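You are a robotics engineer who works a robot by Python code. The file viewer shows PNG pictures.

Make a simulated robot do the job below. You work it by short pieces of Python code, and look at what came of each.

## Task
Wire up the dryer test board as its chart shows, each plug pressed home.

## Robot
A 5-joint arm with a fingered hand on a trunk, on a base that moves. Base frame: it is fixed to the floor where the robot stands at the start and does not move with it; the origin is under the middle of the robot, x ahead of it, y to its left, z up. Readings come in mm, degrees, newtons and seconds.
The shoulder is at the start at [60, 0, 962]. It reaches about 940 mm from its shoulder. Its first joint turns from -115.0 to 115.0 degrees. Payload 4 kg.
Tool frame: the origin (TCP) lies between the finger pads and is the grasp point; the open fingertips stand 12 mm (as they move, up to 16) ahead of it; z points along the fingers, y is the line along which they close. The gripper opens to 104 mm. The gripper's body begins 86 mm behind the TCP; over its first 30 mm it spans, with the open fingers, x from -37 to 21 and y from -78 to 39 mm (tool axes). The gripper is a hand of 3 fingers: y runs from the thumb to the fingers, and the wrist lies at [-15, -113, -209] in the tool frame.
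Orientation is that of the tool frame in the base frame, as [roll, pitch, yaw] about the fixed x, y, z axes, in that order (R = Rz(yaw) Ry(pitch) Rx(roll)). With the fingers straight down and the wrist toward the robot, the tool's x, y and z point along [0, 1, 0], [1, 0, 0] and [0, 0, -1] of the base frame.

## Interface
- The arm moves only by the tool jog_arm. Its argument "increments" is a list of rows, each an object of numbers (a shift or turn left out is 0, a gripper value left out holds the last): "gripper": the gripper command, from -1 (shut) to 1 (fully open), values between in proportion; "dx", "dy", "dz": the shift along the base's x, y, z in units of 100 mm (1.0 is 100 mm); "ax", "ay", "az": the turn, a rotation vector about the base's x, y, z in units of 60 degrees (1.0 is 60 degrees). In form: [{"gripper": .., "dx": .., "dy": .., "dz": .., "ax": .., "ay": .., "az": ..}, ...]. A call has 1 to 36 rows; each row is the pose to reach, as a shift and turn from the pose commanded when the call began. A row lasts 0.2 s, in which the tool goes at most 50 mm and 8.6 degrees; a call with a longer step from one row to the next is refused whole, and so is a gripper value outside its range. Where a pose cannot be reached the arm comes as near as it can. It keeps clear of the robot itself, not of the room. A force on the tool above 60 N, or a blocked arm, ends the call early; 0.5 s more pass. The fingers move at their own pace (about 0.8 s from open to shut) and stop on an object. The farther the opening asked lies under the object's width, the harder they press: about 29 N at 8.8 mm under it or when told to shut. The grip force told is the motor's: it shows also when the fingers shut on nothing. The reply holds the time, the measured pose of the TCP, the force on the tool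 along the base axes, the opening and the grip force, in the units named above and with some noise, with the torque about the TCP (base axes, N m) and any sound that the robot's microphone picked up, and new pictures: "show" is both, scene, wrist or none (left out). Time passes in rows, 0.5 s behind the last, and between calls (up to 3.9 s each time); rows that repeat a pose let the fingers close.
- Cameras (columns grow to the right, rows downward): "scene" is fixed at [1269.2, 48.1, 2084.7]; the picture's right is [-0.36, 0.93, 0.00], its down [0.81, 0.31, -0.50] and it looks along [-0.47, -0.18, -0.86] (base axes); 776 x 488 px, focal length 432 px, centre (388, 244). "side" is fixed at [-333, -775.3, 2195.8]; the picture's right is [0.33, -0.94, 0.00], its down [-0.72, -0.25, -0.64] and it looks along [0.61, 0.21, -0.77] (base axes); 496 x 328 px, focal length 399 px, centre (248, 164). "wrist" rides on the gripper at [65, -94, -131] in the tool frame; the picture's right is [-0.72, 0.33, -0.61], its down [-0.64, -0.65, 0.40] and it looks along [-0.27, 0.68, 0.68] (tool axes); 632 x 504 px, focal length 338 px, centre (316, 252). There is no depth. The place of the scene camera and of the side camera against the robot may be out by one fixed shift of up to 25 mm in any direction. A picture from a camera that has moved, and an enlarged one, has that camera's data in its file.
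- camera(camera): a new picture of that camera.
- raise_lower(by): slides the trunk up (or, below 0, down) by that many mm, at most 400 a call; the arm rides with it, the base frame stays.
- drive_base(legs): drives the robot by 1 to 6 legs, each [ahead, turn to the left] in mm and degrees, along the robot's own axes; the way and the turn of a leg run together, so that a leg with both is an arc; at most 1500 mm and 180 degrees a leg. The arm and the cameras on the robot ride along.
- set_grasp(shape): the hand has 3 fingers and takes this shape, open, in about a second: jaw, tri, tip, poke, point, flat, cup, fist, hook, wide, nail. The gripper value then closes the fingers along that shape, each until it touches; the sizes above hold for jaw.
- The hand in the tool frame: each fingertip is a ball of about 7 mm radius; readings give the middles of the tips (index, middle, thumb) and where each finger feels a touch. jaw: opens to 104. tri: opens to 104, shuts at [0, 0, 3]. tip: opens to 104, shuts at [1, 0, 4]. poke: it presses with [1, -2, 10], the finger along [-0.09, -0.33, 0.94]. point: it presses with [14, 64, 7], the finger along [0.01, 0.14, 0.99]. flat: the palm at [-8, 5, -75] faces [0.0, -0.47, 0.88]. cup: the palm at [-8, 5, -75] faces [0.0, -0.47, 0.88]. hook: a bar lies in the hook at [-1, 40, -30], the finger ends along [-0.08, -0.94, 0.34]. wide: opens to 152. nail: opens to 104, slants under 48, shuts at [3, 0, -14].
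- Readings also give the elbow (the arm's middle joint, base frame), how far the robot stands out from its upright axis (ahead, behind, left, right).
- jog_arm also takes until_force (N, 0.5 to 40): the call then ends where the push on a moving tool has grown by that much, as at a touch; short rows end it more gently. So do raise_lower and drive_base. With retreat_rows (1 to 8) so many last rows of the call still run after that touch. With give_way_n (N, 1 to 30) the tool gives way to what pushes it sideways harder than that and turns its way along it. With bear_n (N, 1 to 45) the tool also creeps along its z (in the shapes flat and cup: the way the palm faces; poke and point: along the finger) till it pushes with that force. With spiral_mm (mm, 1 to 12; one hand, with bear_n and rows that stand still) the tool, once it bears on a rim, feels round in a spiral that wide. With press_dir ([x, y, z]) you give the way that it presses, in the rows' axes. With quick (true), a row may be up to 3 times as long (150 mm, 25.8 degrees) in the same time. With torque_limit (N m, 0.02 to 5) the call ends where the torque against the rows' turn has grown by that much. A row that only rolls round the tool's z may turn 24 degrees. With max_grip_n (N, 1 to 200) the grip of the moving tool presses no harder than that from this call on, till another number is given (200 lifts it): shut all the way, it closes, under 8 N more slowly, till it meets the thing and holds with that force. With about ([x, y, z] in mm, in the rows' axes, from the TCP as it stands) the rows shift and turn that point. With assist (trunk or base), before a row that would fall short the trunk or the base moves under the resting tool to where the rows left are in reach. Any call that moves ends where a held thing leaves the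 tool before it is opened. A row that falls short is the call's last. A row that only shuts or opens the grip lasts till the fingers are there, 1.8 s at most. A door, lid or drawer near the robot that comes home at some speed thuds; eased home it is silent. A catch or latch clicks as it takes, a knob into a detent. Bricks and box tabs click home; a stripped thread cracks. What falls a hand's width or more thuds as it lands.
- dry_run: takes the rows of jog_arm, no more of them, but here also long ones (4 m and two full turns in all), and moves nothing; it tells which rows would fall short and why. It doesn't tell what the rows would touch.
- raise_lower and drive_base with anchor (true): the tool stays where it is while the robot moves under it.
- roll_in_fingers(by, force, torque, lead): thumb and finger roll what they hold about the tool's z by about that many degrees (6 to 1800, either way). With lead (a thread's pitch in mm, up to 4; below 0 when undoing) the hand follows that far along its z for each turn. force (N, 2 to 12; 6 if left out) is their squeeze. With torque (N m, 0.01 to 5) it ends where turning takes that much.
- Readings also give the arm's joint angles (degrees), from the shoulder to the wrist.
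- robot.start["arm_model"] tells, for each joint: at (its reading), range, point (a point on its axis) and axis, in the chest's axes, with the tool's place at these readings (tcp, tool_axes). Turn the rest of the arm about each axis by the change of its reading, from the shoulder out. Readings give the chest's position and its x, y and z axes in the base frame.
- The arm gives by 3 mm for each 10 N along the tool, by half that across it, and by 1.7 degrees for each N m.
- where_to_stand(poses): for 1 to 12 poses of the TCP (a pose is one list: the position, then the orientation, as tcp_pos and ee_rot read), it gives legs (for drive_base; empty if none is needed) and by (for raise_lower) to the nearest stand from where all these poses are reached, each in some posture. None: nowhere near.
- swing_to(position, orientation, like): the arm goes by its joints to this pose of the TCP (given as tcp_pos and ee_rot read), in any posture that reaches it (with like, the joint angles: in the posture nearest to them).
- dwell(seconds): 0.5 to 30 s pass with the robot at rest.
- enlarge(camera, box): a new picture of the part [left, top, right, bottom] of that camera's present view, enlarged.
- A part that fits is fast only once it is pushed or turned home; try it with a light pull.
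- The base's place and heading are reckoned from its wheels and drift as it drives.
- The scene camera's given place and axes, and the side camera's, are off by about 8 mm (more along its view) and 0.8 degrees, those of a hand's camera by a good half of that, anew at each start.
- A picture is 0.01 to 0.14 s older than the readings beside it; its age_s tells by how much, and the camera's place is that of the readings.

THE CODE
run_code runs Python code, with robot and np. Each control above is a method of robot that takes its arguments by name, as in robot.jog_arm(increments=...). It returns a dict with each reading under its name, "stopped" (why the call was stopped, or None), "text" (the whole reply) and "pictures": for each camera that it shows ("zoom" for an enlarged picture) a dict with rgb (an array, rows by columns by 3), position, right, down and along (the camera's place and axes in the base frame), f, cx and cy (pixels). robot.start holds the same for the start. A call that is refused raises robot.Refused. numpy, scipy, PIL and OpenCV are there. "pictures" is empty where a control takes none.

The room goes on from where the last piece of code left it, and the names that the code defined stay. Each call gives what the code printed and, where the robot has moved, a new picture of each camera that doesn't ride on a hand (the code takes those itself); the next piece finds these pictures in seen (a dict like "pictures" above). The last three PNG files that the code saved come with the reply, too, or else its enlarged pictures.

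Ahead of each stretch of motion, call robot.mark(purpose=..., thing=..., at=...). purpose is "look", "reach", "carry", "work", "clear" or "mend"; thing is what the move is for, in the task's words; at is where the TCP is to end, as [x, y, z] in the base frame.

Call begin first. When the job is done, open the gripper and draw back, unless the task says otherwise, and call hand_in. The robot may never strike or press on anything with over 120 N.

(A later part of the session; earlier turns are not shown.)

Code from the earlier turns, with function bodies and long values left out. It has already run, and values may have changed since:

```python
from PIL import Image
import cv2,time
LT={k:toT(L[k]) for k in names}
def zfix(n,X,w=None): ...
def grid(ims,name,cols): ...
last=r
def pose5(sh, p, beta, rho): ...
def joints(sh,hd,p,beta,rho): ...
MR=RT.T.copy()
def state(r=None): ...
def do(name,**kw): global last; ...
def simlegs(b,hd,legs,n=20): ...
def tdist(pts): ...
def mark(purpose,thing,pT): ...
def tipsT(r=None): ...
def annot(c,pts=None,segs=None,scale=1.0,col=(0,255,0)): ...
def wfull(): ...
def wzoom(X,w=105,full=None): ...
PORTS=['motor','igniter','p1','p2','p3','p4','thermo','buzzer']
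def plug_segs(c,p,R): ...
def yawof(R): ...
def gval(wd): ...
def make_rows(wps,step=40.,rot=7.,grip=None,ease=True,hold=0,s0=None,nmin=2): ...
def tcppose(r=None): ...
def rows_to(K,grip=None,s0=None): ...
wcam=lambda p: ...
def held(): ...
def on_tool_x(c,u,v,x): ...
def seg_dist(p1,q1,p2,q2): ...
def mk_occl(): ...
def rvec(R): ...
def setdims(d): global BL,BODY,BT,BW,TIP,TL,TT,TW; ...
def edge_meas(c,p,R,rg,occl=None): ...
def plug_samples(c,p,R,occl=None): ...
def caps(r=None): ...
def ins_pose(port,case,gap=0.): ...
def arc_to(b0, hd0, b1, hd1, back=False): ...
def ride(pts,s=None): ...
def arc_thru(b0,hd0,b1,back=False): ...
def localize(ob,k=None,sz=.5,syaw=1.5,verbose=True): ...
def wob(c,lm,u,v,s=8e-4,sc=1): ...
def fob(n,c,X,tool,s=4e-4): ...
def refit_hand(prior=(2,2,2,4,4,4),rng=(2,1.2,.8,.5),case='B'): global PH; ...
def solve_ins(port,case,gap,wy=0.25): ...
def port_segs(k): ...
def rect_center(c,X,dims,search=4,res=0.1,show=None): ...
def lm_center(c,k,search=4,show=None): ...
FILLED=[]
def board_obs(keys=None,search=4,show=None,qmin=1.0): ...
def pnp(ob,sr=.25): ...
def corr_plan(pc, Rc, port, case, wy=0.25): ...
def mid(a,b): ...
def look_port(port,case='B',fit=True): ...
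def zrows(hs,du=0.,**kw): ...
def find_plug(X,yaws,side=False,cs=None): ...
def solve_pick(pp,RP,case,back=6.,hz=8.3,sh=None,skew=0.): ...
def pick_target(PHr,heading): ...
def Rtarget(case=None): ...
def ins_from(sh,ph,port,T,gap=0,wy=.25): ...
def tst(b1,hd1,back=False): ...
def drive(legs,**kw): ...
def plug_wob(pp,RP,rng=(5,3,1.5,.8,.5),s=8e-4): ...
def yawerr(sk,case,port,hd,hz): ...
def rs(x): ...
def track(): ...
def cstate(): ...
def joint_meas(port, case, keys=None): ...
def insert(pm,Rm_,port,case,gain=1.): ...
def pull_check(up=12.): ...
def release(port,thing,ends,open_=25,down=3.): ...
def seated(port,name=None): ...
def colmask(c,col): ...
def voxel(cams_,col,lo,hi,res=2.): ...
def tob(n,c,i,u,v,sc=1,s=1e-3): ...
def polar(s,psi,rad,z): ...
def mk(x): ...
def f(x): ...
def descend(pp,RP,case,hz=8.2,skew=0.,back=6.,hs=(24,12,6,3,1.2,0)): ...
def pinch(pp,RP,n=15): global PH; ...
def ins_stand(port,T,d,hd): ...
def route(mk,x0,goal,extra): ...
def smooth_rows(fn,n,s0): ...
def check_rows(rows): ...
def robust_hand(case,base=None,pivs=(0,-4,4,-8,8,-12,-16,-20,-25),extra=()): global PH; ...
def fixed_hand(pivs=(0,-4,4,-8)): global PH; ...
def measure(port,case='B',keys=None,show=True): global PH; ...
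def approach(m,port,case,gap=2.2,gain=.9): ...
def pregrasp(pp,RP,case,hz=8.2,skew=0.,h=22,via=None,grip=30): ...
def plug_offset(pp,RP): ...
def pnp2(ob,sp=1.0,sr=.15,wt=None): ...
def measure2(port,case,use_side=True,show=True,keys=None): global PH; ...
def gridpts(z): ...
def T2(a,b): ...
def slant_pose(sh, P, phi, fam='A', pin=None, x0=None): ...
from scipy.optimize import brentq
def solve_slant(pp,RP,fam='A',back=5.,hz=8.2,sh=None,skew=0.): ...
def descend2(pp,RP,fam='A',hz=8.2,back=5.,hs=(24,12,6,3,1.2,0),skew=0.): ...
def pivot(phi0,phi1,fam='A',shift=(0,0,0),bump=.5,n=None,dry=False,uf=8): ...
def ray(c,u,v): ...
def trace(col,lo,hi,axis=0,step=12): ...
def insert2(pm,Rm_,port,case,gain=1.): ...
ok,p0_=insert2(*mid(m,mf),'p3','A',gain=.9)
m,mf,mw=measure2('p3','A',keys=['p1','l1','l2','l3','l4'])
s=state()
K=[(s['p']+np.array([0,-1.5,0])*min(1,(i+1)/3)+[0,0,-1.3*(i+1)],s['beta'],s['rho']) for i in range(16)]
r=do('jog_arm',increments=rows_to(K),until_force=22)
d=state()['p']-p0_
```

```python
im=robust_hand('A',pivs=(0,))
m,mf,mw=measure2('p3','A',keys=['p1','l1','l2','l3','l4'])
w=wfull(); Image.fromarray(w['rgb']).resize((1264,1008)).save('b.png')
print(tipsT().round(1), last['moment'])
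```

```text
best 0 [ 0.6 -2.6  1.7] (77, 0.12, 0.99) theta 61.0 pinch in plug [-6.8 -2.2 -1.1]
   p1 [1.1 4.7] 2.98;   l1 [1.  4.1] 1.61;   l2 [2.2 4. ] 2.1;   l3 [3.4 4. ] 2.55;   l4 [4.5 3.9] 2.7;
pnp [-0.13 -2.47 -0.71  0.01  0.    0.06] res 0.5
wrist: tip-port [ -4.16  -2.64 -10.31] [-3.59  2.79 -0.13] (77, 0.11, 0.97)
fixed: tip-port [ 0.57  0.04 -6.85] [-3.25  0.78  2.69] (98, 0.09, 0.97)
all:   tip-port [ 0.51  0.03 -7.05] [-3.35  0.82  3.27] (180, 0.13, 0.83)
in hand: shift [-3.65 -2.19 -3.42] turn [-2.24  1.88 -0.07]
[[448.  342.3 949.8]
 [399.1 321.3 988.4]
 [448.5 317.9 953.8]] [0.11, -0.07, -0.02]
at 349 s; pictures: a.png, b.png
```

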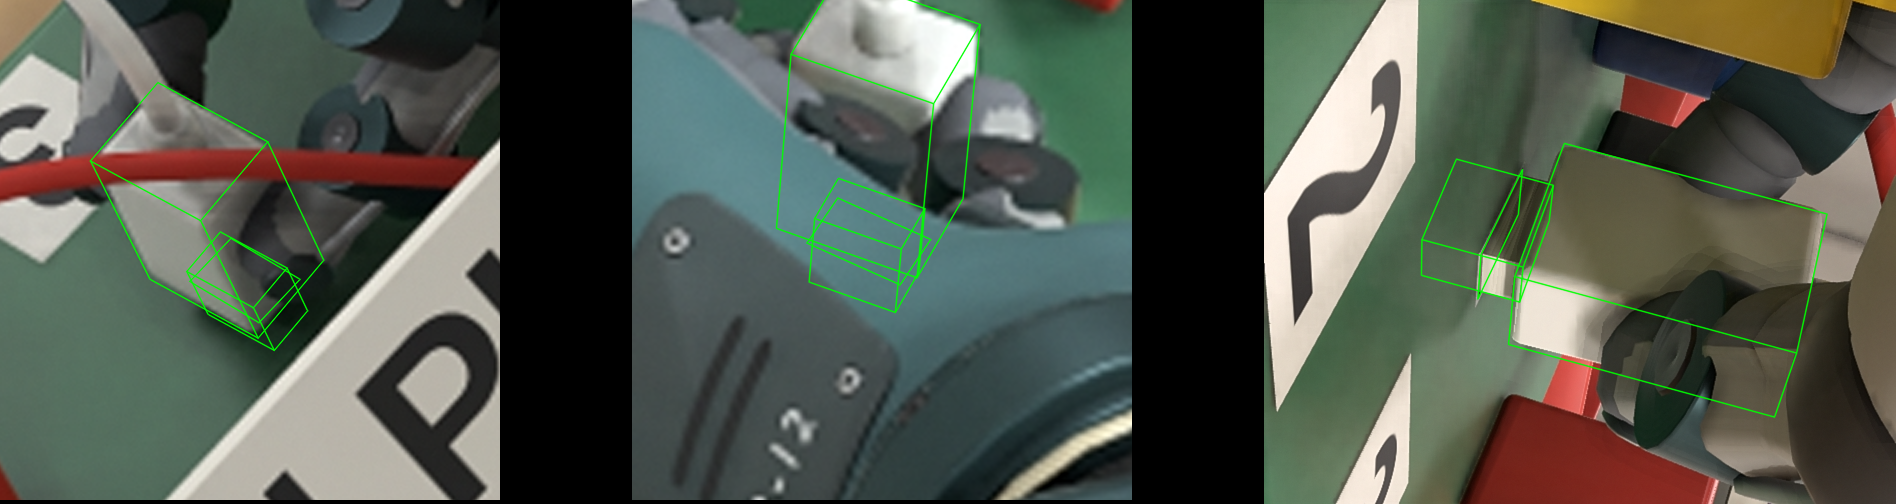

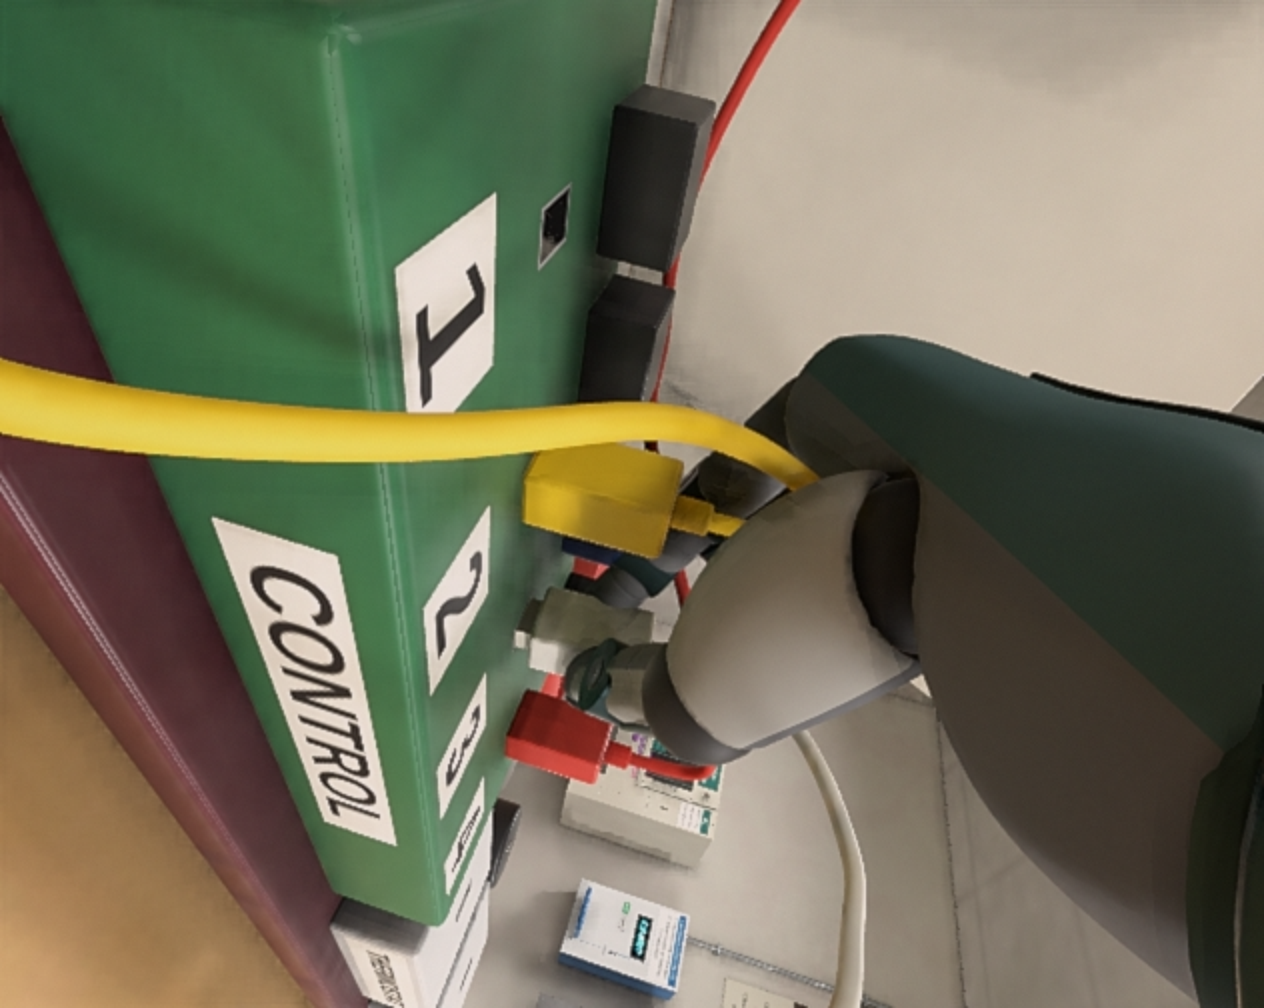

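```python
s=state()
K=[(s['p']+[0,0,-1.1*i],s['beta'],s['rho']) for i in range(0,8)]
r=do('jog_arm',increments=rows_to(K,grip=-1.),until_force=10,max_grip_n=30); d=state()['p']-p0_
print('phase 3',r['stopped'],d.round(1),(MR@np.array(r['wrist_force'])).round(1),'heard',r.get('heard'),r['finger_force'],r['fingertips'],r.get('touch'))
grid(seated('p3'),'a.png',2)
```

```text
phase 3 None [ -1.9  -1.6 -15.7] [-4.3  1.1 21.6] heard None 28.8 [[-0.7, 13.7, 4.7], [-8.3, -1.5, -58.8], [-7.5, -9.1, 0.9]] [[0.1, 9.8, 5.7], None, [-6.0, -6.2, 1.9]]
p3 tip-port [  0.15  -0.23 -11.13] [-0.7  1.4  1.2] (76, 0.1, 0.92)
at 351 s; pictures: scene, side, a.png
```

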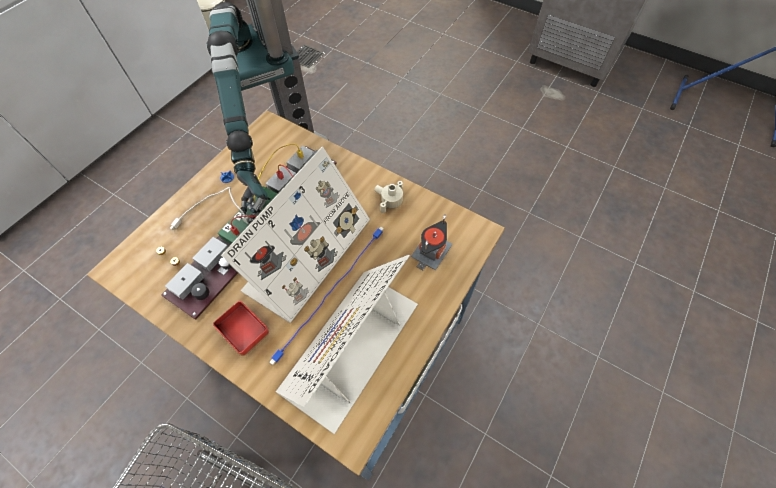

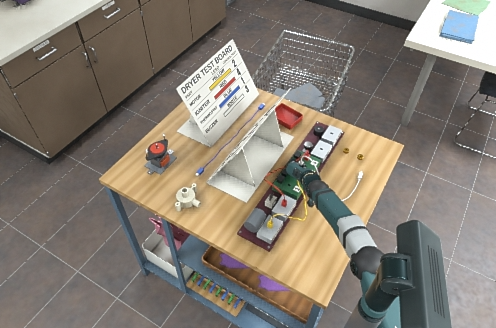

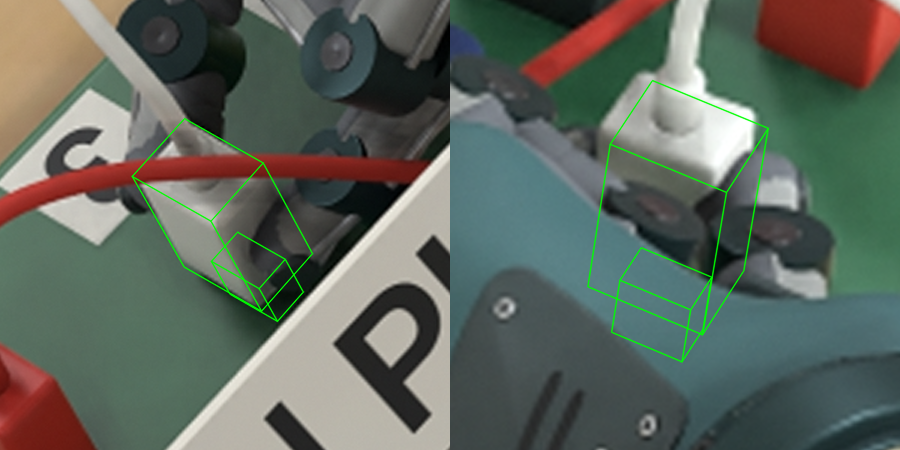

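```python
m,mf,mw=measure2('p3','A',keys=['p1','l1','l2','l3','l4'])
c=wzoom(LT['p3']+[0,0,5],105)
Image.fromarray(cv2.resize(c.rgb,None,fx=2,fy=2)).save('b.png')
print(tipsT().round(1), last['moment'])
```

```text
p1 [-0.1  3.1] 2.91;   l1 [-0.1  2.9] 2.0;   l2 [0.9 2.9] 2.54;   l3 [2.1 3. ] 2.58;   l4 [3.3 2.8] 2.57;
pnp [ 0.71 -1.64 -0.47  0.03  0.04  0.1 ] res 0.4
wrist: tip-port [ -6.52  -4.96 -10.05] [-3.7   2.67 11.77] (82, 0.09, 0.91)
fixed: tip-port [-6.55 -7.23 -8.91] [-14.32   5.1   -4.02] (31, 0.06, 0.87)
all:   tip-port [-7.32 -5.6  -8.27] [-10.62   6.73 -15.92] (98, 0.13, 0.82)
in hand: shift [-2.95  2.41  5.06] turn [18.88 -6.82  7.29]
[[447.5 341.1 944.6]
 [398.5 320.1 983. ]
 [449.1 317.8 950.5]] [0.13, -0.11, -0.14]
at 351 s; pictures: a.png, b.png
```

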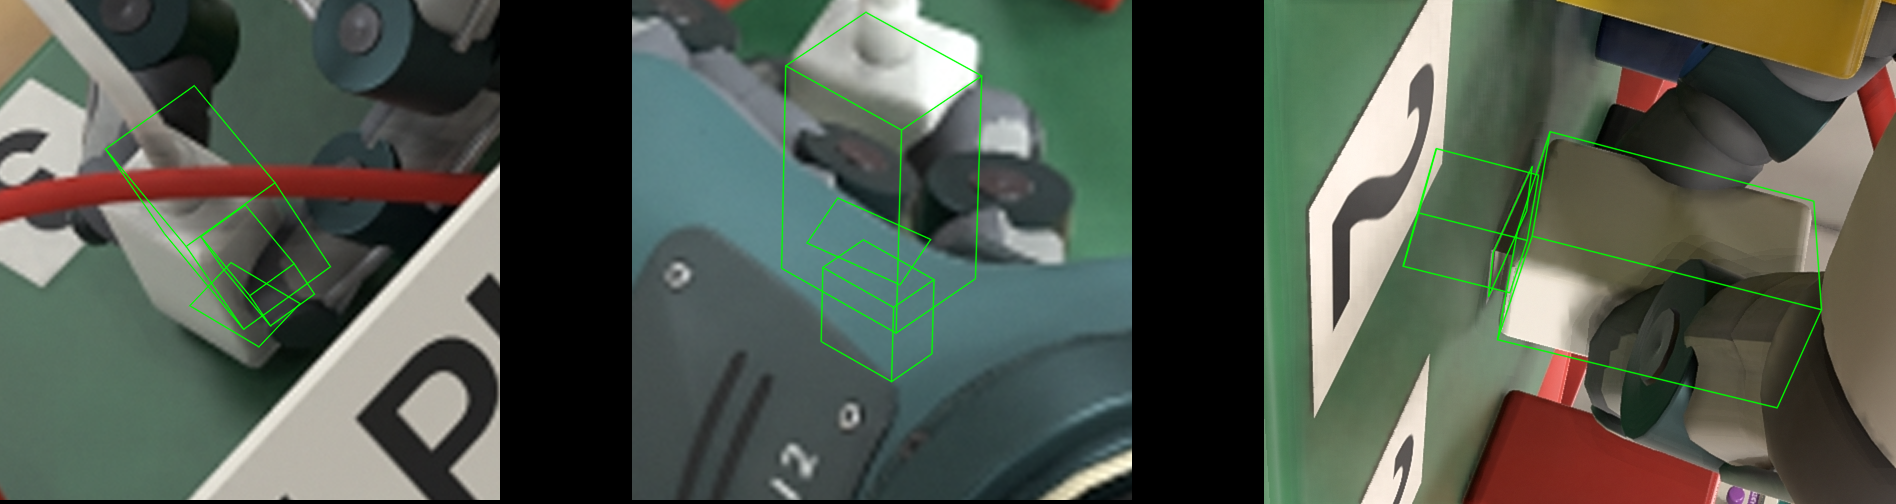

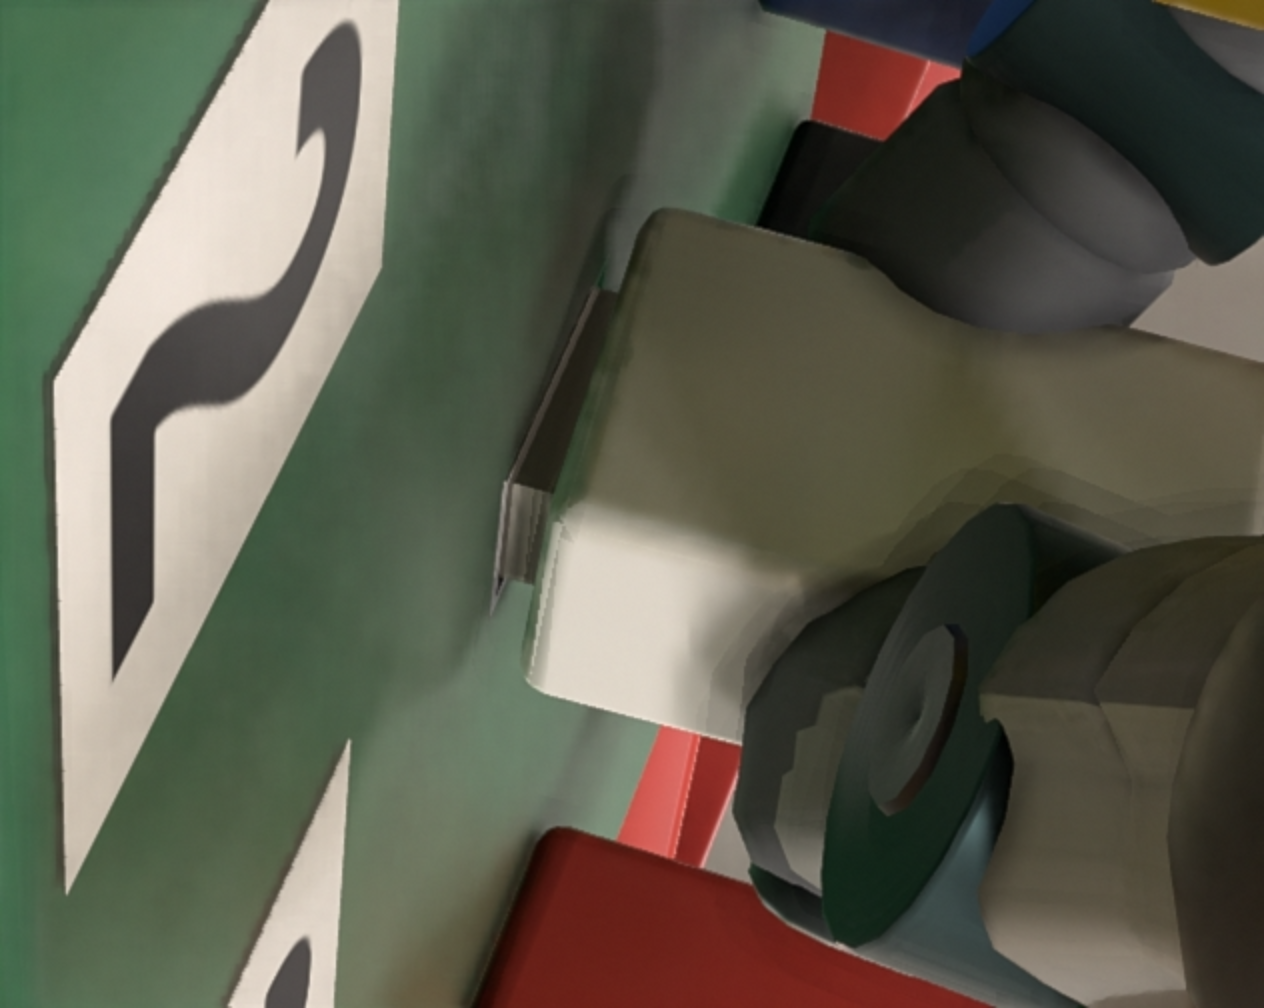

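```python
mark('work','press the white plug home in control port 3',state()['p']-[0,0,3])
s=state(); pin=np.array(last['fingertips'])[[0,2]].mean(0); P=s['p']+s['R']@pin; R00=pose5(s['sh'],s['p'],s['beta'],s['rho'])[0]; P=s['p']+R00@pin
K=[]
for i in range(1,7):
    f=min(1,i/4); rho=s['rho']+5*f; R=pose5(s['sh'],s['p'],s['beta'],rho)[0]
    K.append((P+np.array([.8,-2.5,0])*f+[0,0,-.5*i]-R@pin,s['beta'],rho))
r=do('jog_arm',increments=rows_to(K),until_force=9); d=state()['p']-p0_
print('phase 4',r['stopped'],d.round(1),(MR@np.array(r['wrist_force'])).round(1),(MR@np.array(r['moment'])).round(2),'heard',r.get('heard'),r['finger_force'],r['fingertips'],r.get('touch'))
c=wzoom(LT['p3']+[0,0,5],105); ims=seated('p3')
grid([c.rgb]+ims,'a.png',3)
```

```text
phase 4 None [ -1.4  -2.5 -18.7] [-4.3  5.1 21.3] [ 0.2  -0.09  0.01] heard snap 29.5 [[-0.7, 13.7, 4.7], [-8.3, -1.5, -58.8], [-9.3, -8.0, 1.2]] [[0.8, 9.8, 5.1], None, [-8.3, -5.4, 1.6]]
p3 tip-port [  0.41  -1.17 -10.2 ] [-4.6  0.9  2.5] (75, 0.05, 0.88)
at 353 s; pictures: scene, side, a.png
```

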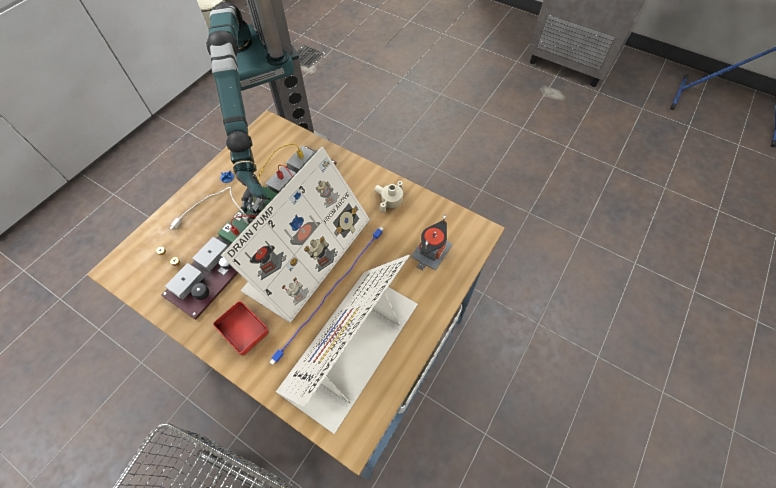

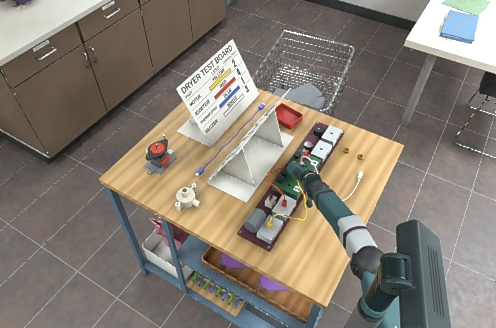

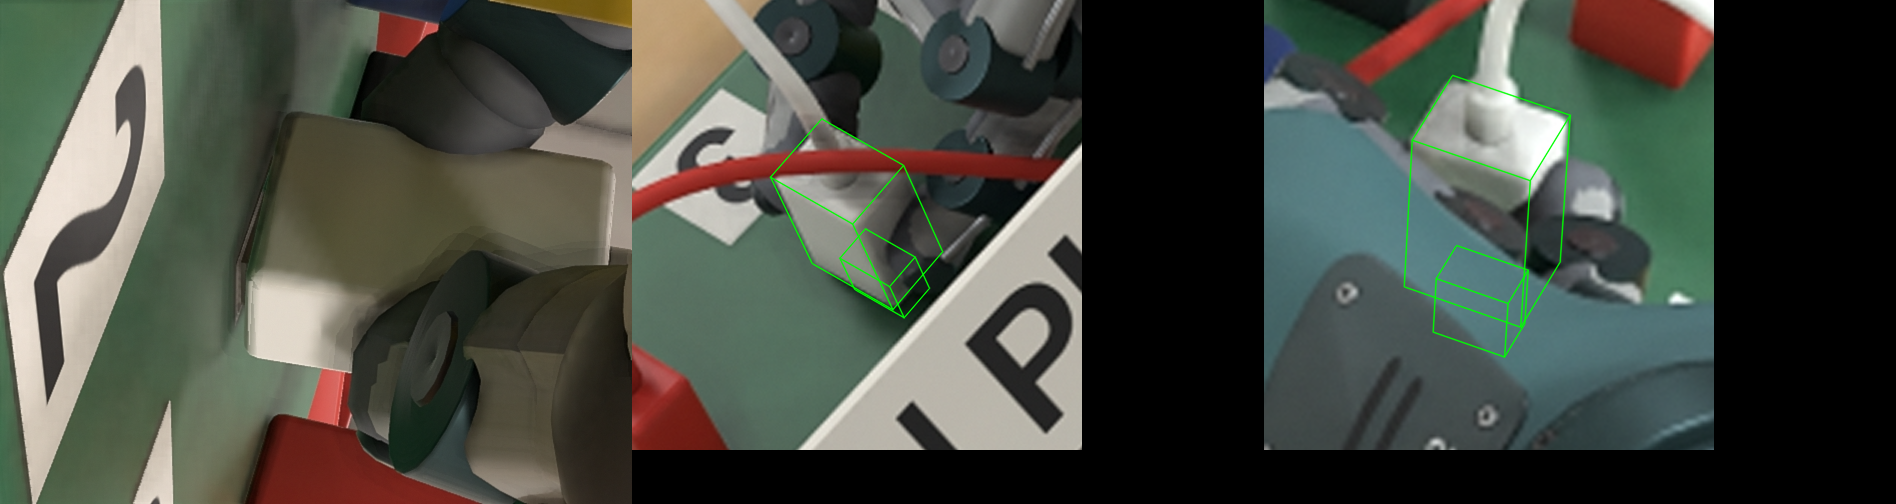

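```python
s=state(); R00=pose5(s['sh'],s['p'],s['beta'],s['rho'])[0]; P=s['p']+R00@pin; K=[]
for f in(.3,.6,.85,1,1,1):
    rho=s['rho']-3*f; R=pose5(s['sh'],s['p'],s['beta'],rho)[0]; K.append((P+np.array([0,2.5,19])*f-R@pin,s['beta'],rho))
r=do('jog_arm',increments=rows_to(K)); print('pull',(MR@np.array(r['mean force'])).round(1),(MR@np.array(r['moment'])).round(2),(state()['p']-s['p']).round(1),r.get('heard'),r['fingertips'])
c=wzoom(LT['p3']+[0,0,5],105); ims=seated('p3')
grid([c.rgb]+ims,'a.png',3)
ppY,RPY,cs=find_plug([578,103,890],[-15,0,15],side=True)
grid([annot(cs[0],None,plug_segs(cs[0],ppY,RPY)),annot(cs[1],None,plug_segs(cs[1],ppY,RPY),scale=1.5)],'b.png',2)
```

```text
pull [-4.8  0.1  0.9] [ 0.09  0.01 -0.03] [1.3 1.6 5.2] None [[1.6, 11.9, 5.2], [-8.3, -1.5, -58.8], [-5.5, -9.5, 1.9]]
p3 tip-port [  0.45  -0.21 -10.16] [-2.2  2.3  3.9] (82, 0.07, 0.95)
plug [575.3 108.  889.8] yaw 6.9 (187, 0.15, 0.79)
at 354 s; pictures: scene, side, a.png, b.png
```

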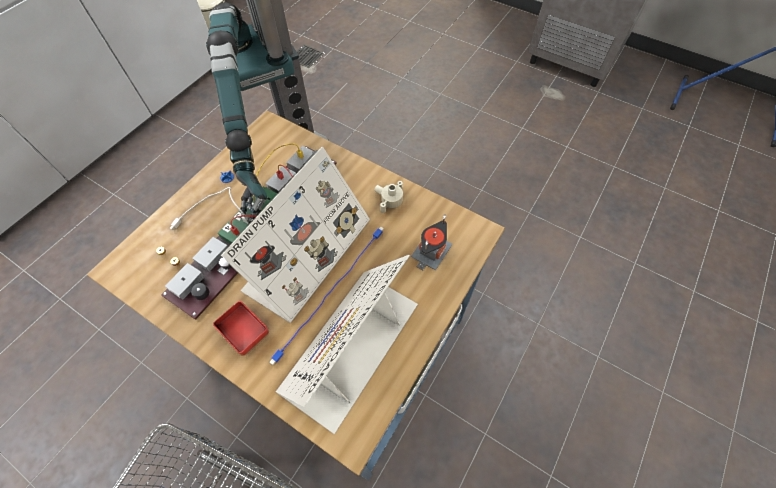

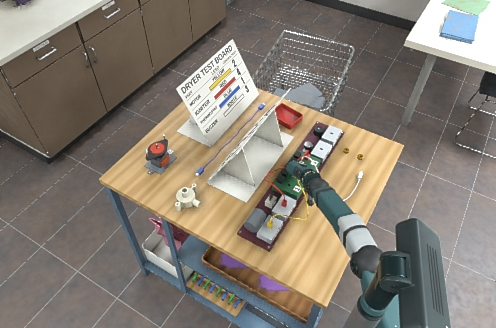

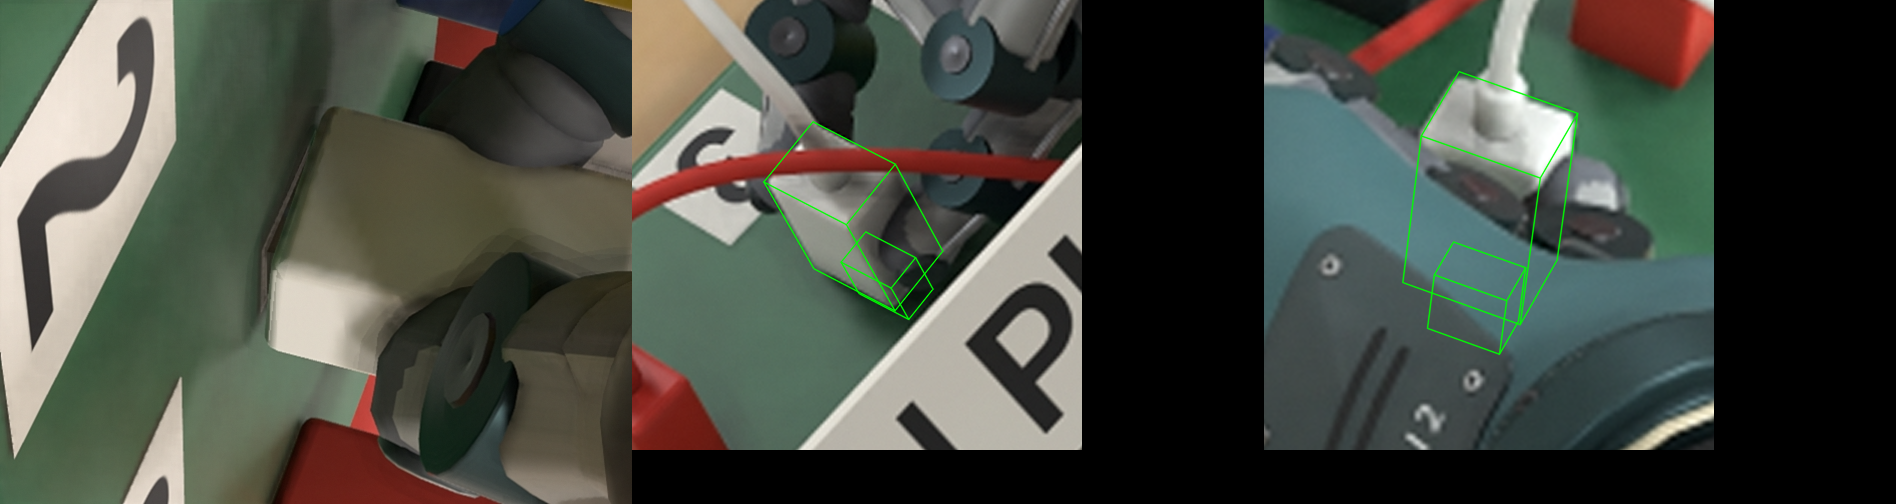

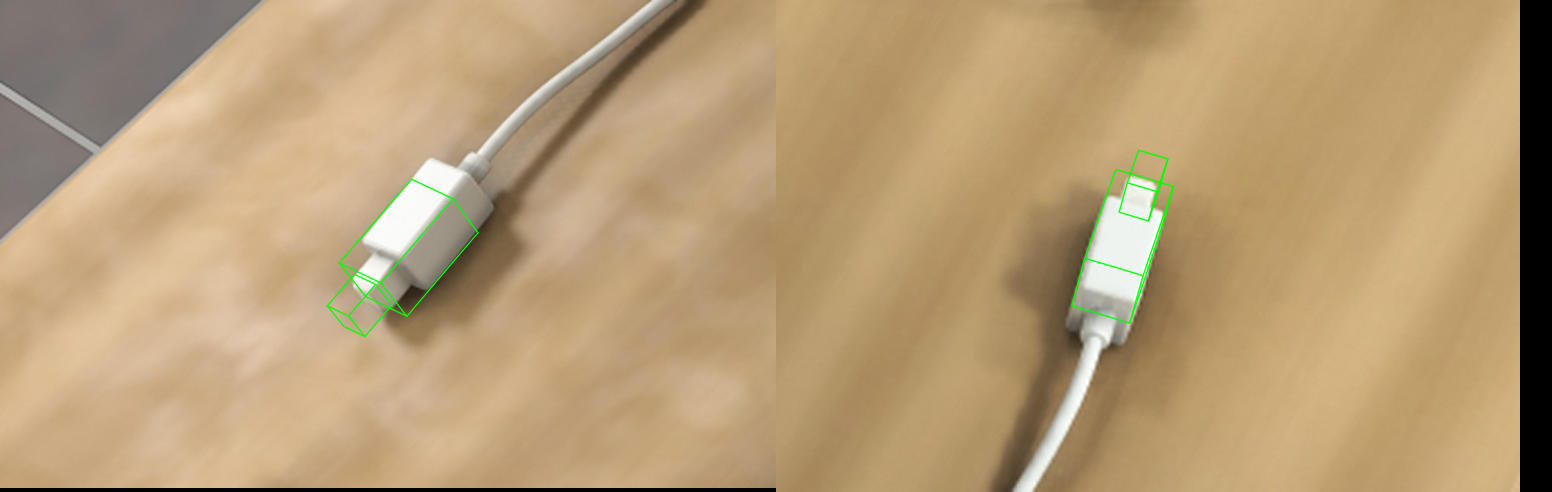

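```python
r=do('jog_arm',increments=zrows([2,4,4,4],du=-2.5)); print('pull',(MR@np.array(r['mean force'])).round(1),r.get('heard'))
ims=seated('p3')
ppY,RPY,cs=find_plug([566,107,890],[0,7,14],side=True)
grid([annot(cs[0],None,plug_segs(cs[0],ppY,RPY)),annot(cs[1],None,plug_segs(cs[1],ppY,RPY),scale=1.5)],'b.png',2)
def plan_pick(sh,pp,RP,fam,port,skew,hz=9.3,back=5.,heading=45):
    pg,b,r_,phi,P=solve_slant(pp,RP,fam,back,hz,sh=sh,skew=skew); Rg=pose5(sh,pg,b,r_)[0]; ph=(Rg.T@(pp-pg),Rg.T@RP)
    T=pick_target(ph[1],heading); p,b2,r2,e=ins_from(sh,ph,port,T,wy=.01); return phi,e[2],joints(sh,0,p,b2,r2)[1],joints(sh,0,pg,b,r_)[1],b2,r2
for shx in ([100,-310],[130,-310],[160,-315],[190,-320],[220,-330]):
    for sk in(0,-4,-8,-12):
        try: print(shx,sk,np.round(plan_pick(np.array([*shx,1062.]),ppY,RPY,'B','buzzer',sk),1))
        except Exception as e: pass
```

```text
pull [-0.8  1.1 -6.5] None
p3 tip-port [  0.4   -0.32 -10.06] [-2.2  1.4  3.1] (92, 0.06, 0.98)
plug [567.4 106.9 889.8] yaw 8.9 (289, 0.09, 0.94)
[100, -310] -8 [ 52.1  -2.8 695.3 429.9 135.   59.6]
[100, -310] -12 [ 44.   -9.3 679.2 446.  131.8  71.1]
[130, -310] -4 [ 57.2   4.6 680.6 399.4 135.3  50.5]
[130, -310] -8 [ 47.7  -3.7 662.6 416.2 131.9  63.8]
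[130, -310] -12 [ 40.6  -9.  649.7 431.3 129.2  73.8]
[160, -315] 0 [ 61.8  12.5 666.7 375.7 134.7  41.8]
[160, -315] -4 [ 51.    2.2 647.7 392.4 131.3  57. ]
[160, -315] -8 [ 43.2  -4.  634.2 408.1 128.6  67.8]
[160, -315] -12 [ 37.   -8.2 624.3 421.8 126.4  76.6]
[190, -320] 0 [ 54.2   8.4 632.4 370.1 130.3  50.3]
[190, -320] -4 [ 45.6   1.2 618.6 386.4 127.6  62. ]
[190, -320] -8 [ 39.   -3.7 608.6 400.8 125.4  71.2]
[190, -320] -12 [ 33.5  -7.1 601.  413.1 123.7  79.1]
[220, -330] 0 [ 47.4   6.3 605.4 371.3 125.9  56.9]
[220, -330] -4 [ 40.4   1.  595.8 386.1 123.9  66.4]
[220, -330] -8 [ 34.7  -2.8 588.5 398.9 122.2  74.4]
[220, -330] -12 [ 29.8  -5.6 582.9 409.7 120.8  81.6]
at 355 s; pictures: scene, side, b.png
```

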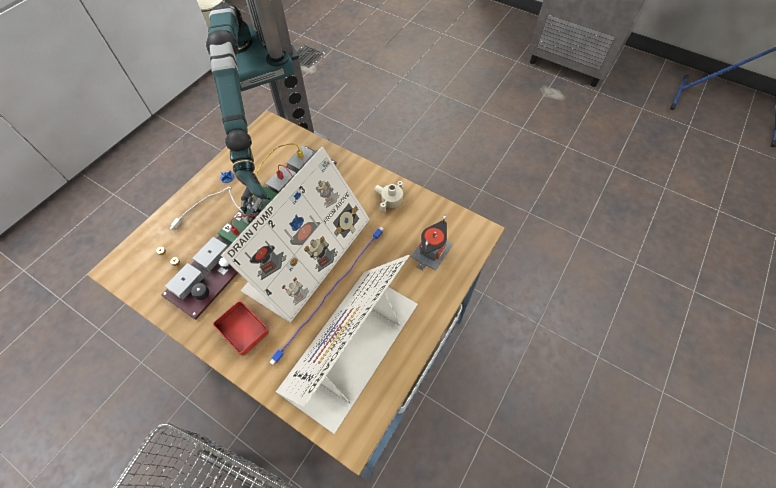

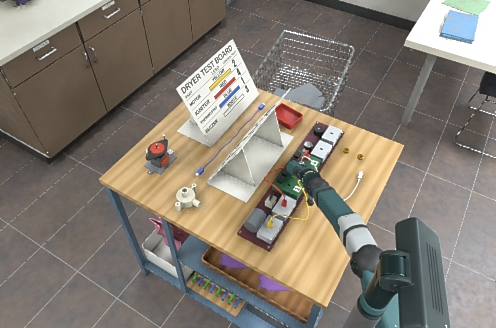

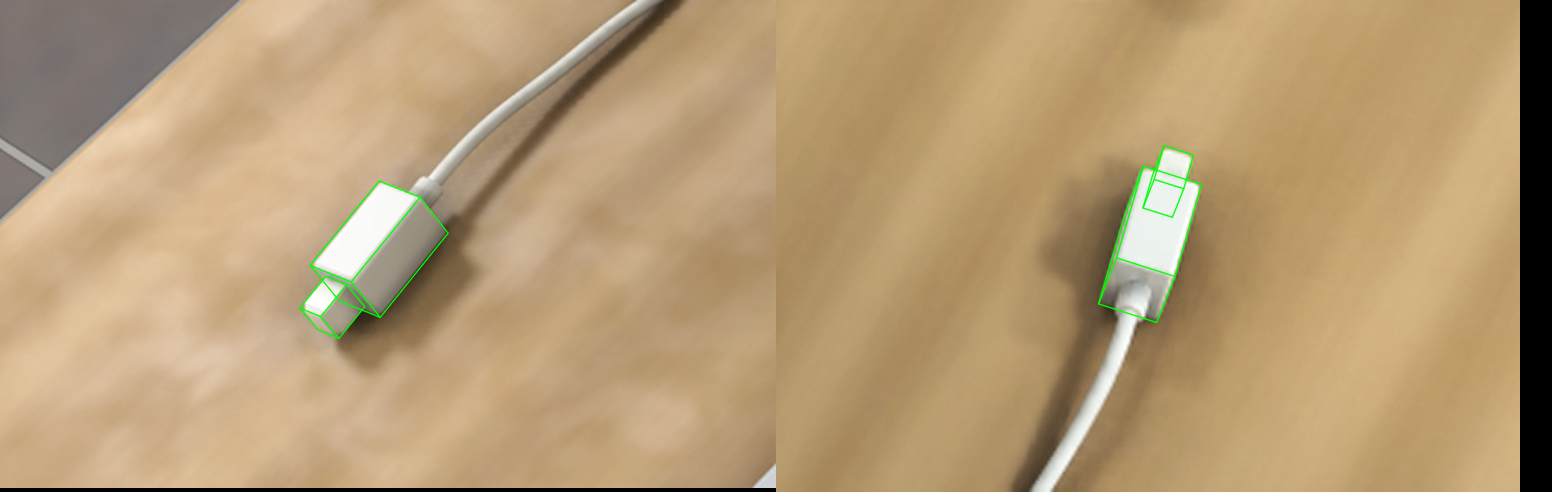

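```python
st=state(); e=polar(st,8,545,1045); mark('clear','white plug in control port 3',e)
rows=zrows([-4,-4],grip=gval(24))
p0=st['p']+[0,0,-4]
rw,Q=make_rows([(p0+[-14,0,14],st['beta'],st['rho']),(p0+[-42,-2,62],st['beta']+2,st['rho']),(p0+[-70,-60,150],118,-62),(polar(st,25,600,1110),124,-60),(e,125,-60)],step=34,grip=lambda t:gval(24 if t<.4 else 28))
d=robot.dry_run(increments=rows+rw)['text']; print(len(rows+rw),d[:60])
if d.startswith('every'):
    r=do('jog_arm',increments=rows+rw,max_grip_n=22); print(r['stopped'],r['wrist_force'],r.get('heard')); FILLED.append('p3')
    ims=seated('p3')+seated('p2')
    grid(ims,'a.png',4)
    s=state(); legs=arc_to(s['base'],s['hd'],[146,-357],14); pts=simlegs(s['base'],s['hd'],legs); print(legs,tdist(pts).min(),ride(pts)[::6].round().tolist())
```

```text
24 every row is in reach
fingertips at the last pose, as now be
None [-0.2, -0.1, 0.7] None
p3 tip-port [  0.15  -0.88 -10.44] [-0.4  0.2  2.8] (265, 0.14, 0.88)
p2 tip-port [  0.22  -0.63 -11.2 ] [-2.1  0.1  3.2] (240, 0.12, 0.9)
[[0.0, -14.3], [408.2, 58.8]] 342.5695331767202 [[361.0, -216.0], [363.0, -261.0], [360.0, -305.0], [355.0, -349.0], [441.0, -267.0], [513.0, -134.0], [540.0, 14.0]]
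at 361 s; pictures: scene, side, a.png
```

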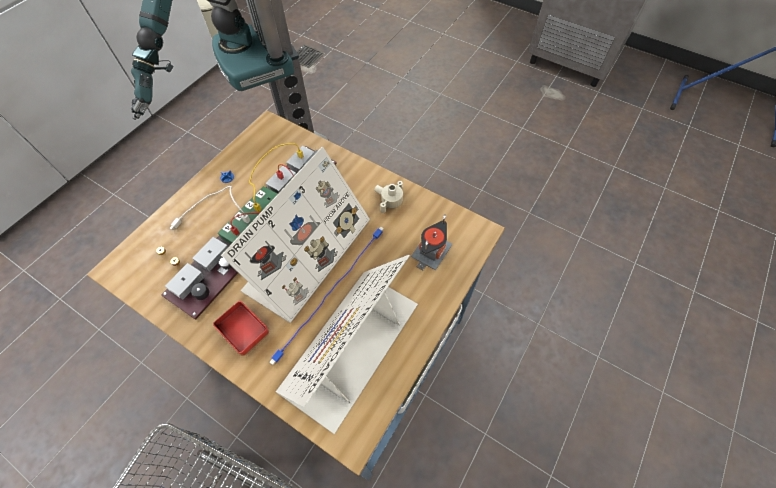

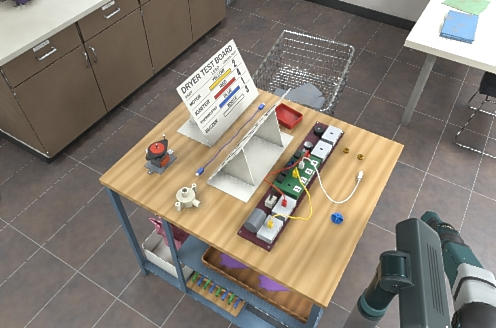

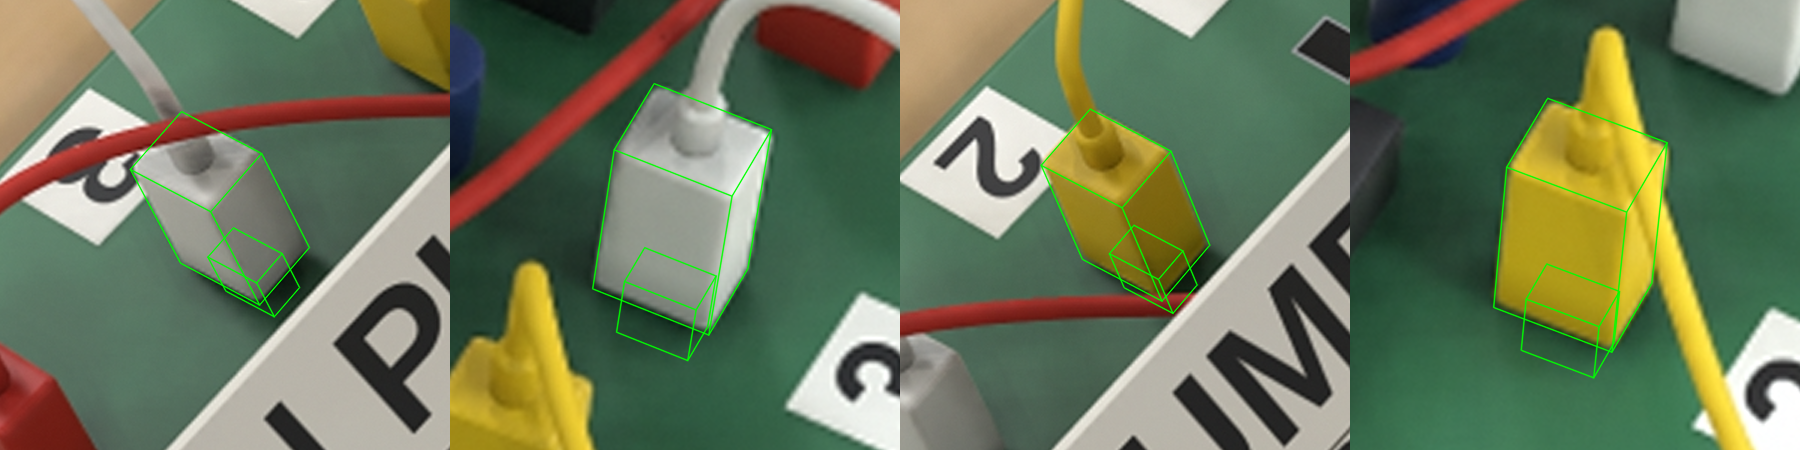

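```python
mark('reach','white lead, far plug',ppY)
r=drive(legs)
ppY,RPY,cs=find_plug(ppY,[yawof(RPY)],side=True)
ob=board_obs(search=14)
w=wfull(); cw=wcam(w)
Image.fromarray(annot(cw,np.array([LT[k] for k in PORTS]),plug_segs(cw,ppY,RPY),scale=2)).save('a.png')
```

```text
legs [[0.0, -14.3], [408.2, 58.8]] min clearance 343.0 end [ 146. -357.   14.]
stopped None cut None heard None base [ 141. -360.] 14.1 tcp [ 533.   86. 1049.] t 364.8
plug [567.3 106.9 889.9] yaw 8.9 (289, 0.08, 0.95)
   thermo [-0.9  0.5] 2.74;   buzzer [-0.2  1.7] 2.76;   l3 [-1.2 -0.7] 3.8;   l4 [-1.2 -0.3] 3.88;
at 365 s; pictures: scene, side, a.png
```

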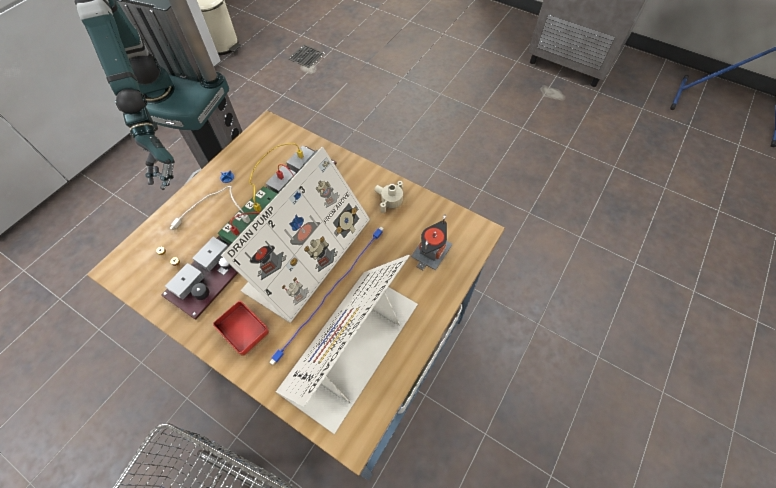

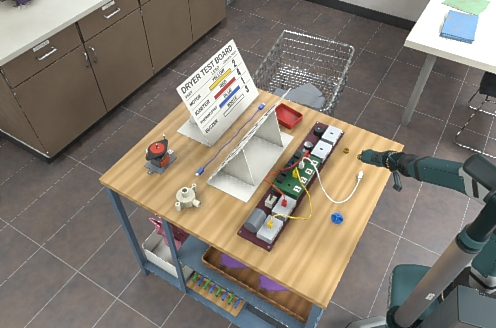

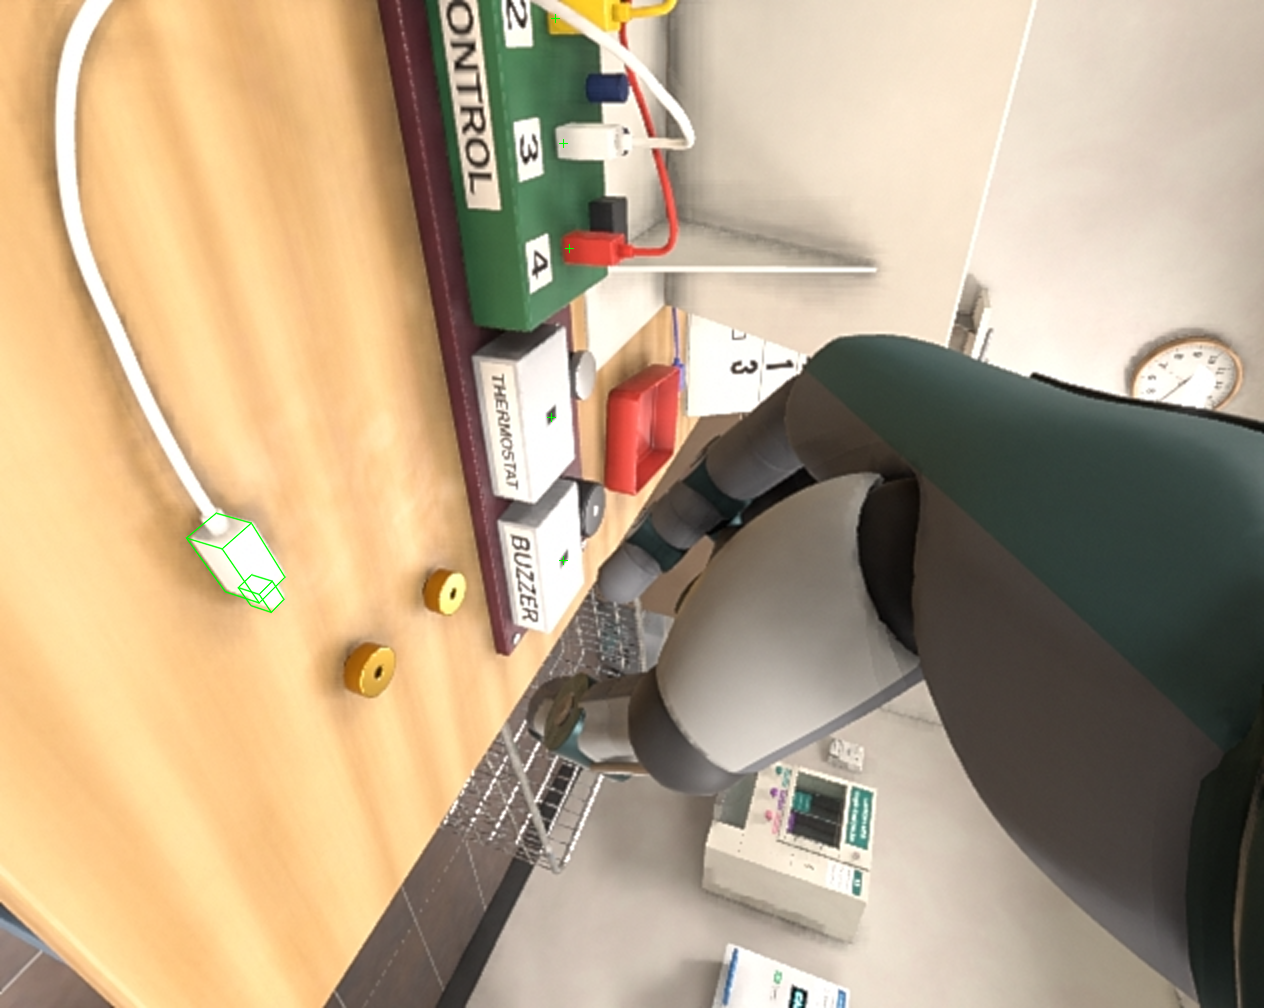

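```python
o,_=plug_wob(ppY,RPY); localize(ob+[o]); st=cstate(); print(st['sh'].round())
sk=brentq(lambda s_:plan_pick(st['sh'],ppY,RPY,'B','buzzer',s_)[1]-.5,-10,-1); print(sk,np.round(plan_pick(st['sh'],ppY,RPY,'B','buzzer',sk),1))
pg,b_,r_,phi,P=solve_slant(ppY,RPY,'B',5.,9.3,skew=sk)
rows,Q=make_rows([(pg+[-8,-6,70],b_,r_),(pg+[0,0,26],b_,r_)],step=28,s0=st,grip=gval(26)); d=robot.dry_run(increments=rows)['text']; print(d[:40],len(rows))
if d.startswith('every'):
    r=do('jog_arm',increments=rows); print(r['stopped'],(state()['p']-pg).round(1))
    off,im=plug_offset(ppY,RPY)
    tp=tipsT(); d1=zfix('scene',tp[[0,2]].mean(0)-[0,0,10],64)
    grid([im,annot(d1,tp[[0,2]],plug_segs(d1,ppY,RPY))],'a.png',2)
    c=wzoom(LT['p3']+[25,0,15],105); Image.fromarray(cv2.resize(c.rgb,None,fx=2,fy=2,interpolation=cv2.INTER_CUBIC)).save('b.png')
```

```text
wrist sees plug off by [-2.2 -1.1  3.1] 0.3 (152, 0.03, 1.0)
stand 17 [ 7.98 39.39  0.41  4.33] sd [0.17 0.34 0.22 0.08] [('thermo', [0.1, -1.0]), ('buzzer', [-1.0, -1.6]), ('l3', [1.4, 0.7]), ('l4', [1.0, 0.3]), ('wrist', [-1.6, 0.7])]
[ 197. -344. 1062.]
-4.459756377034379 [4.130e+01 5.000e-01 6.233e+02 4.094e+02 1.247e+02 6.620e+01]
every row is in reach
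fingertips at the  7
None [-0.   1.1 26.3]
wrist: off [-3.4 -0.4  1.6] at table height [-1.1  1.4  0. ] yaw 0.2 (136, 0.02, 0.99)
at 367 s; pictures: scene, side, a.png, b.png
```

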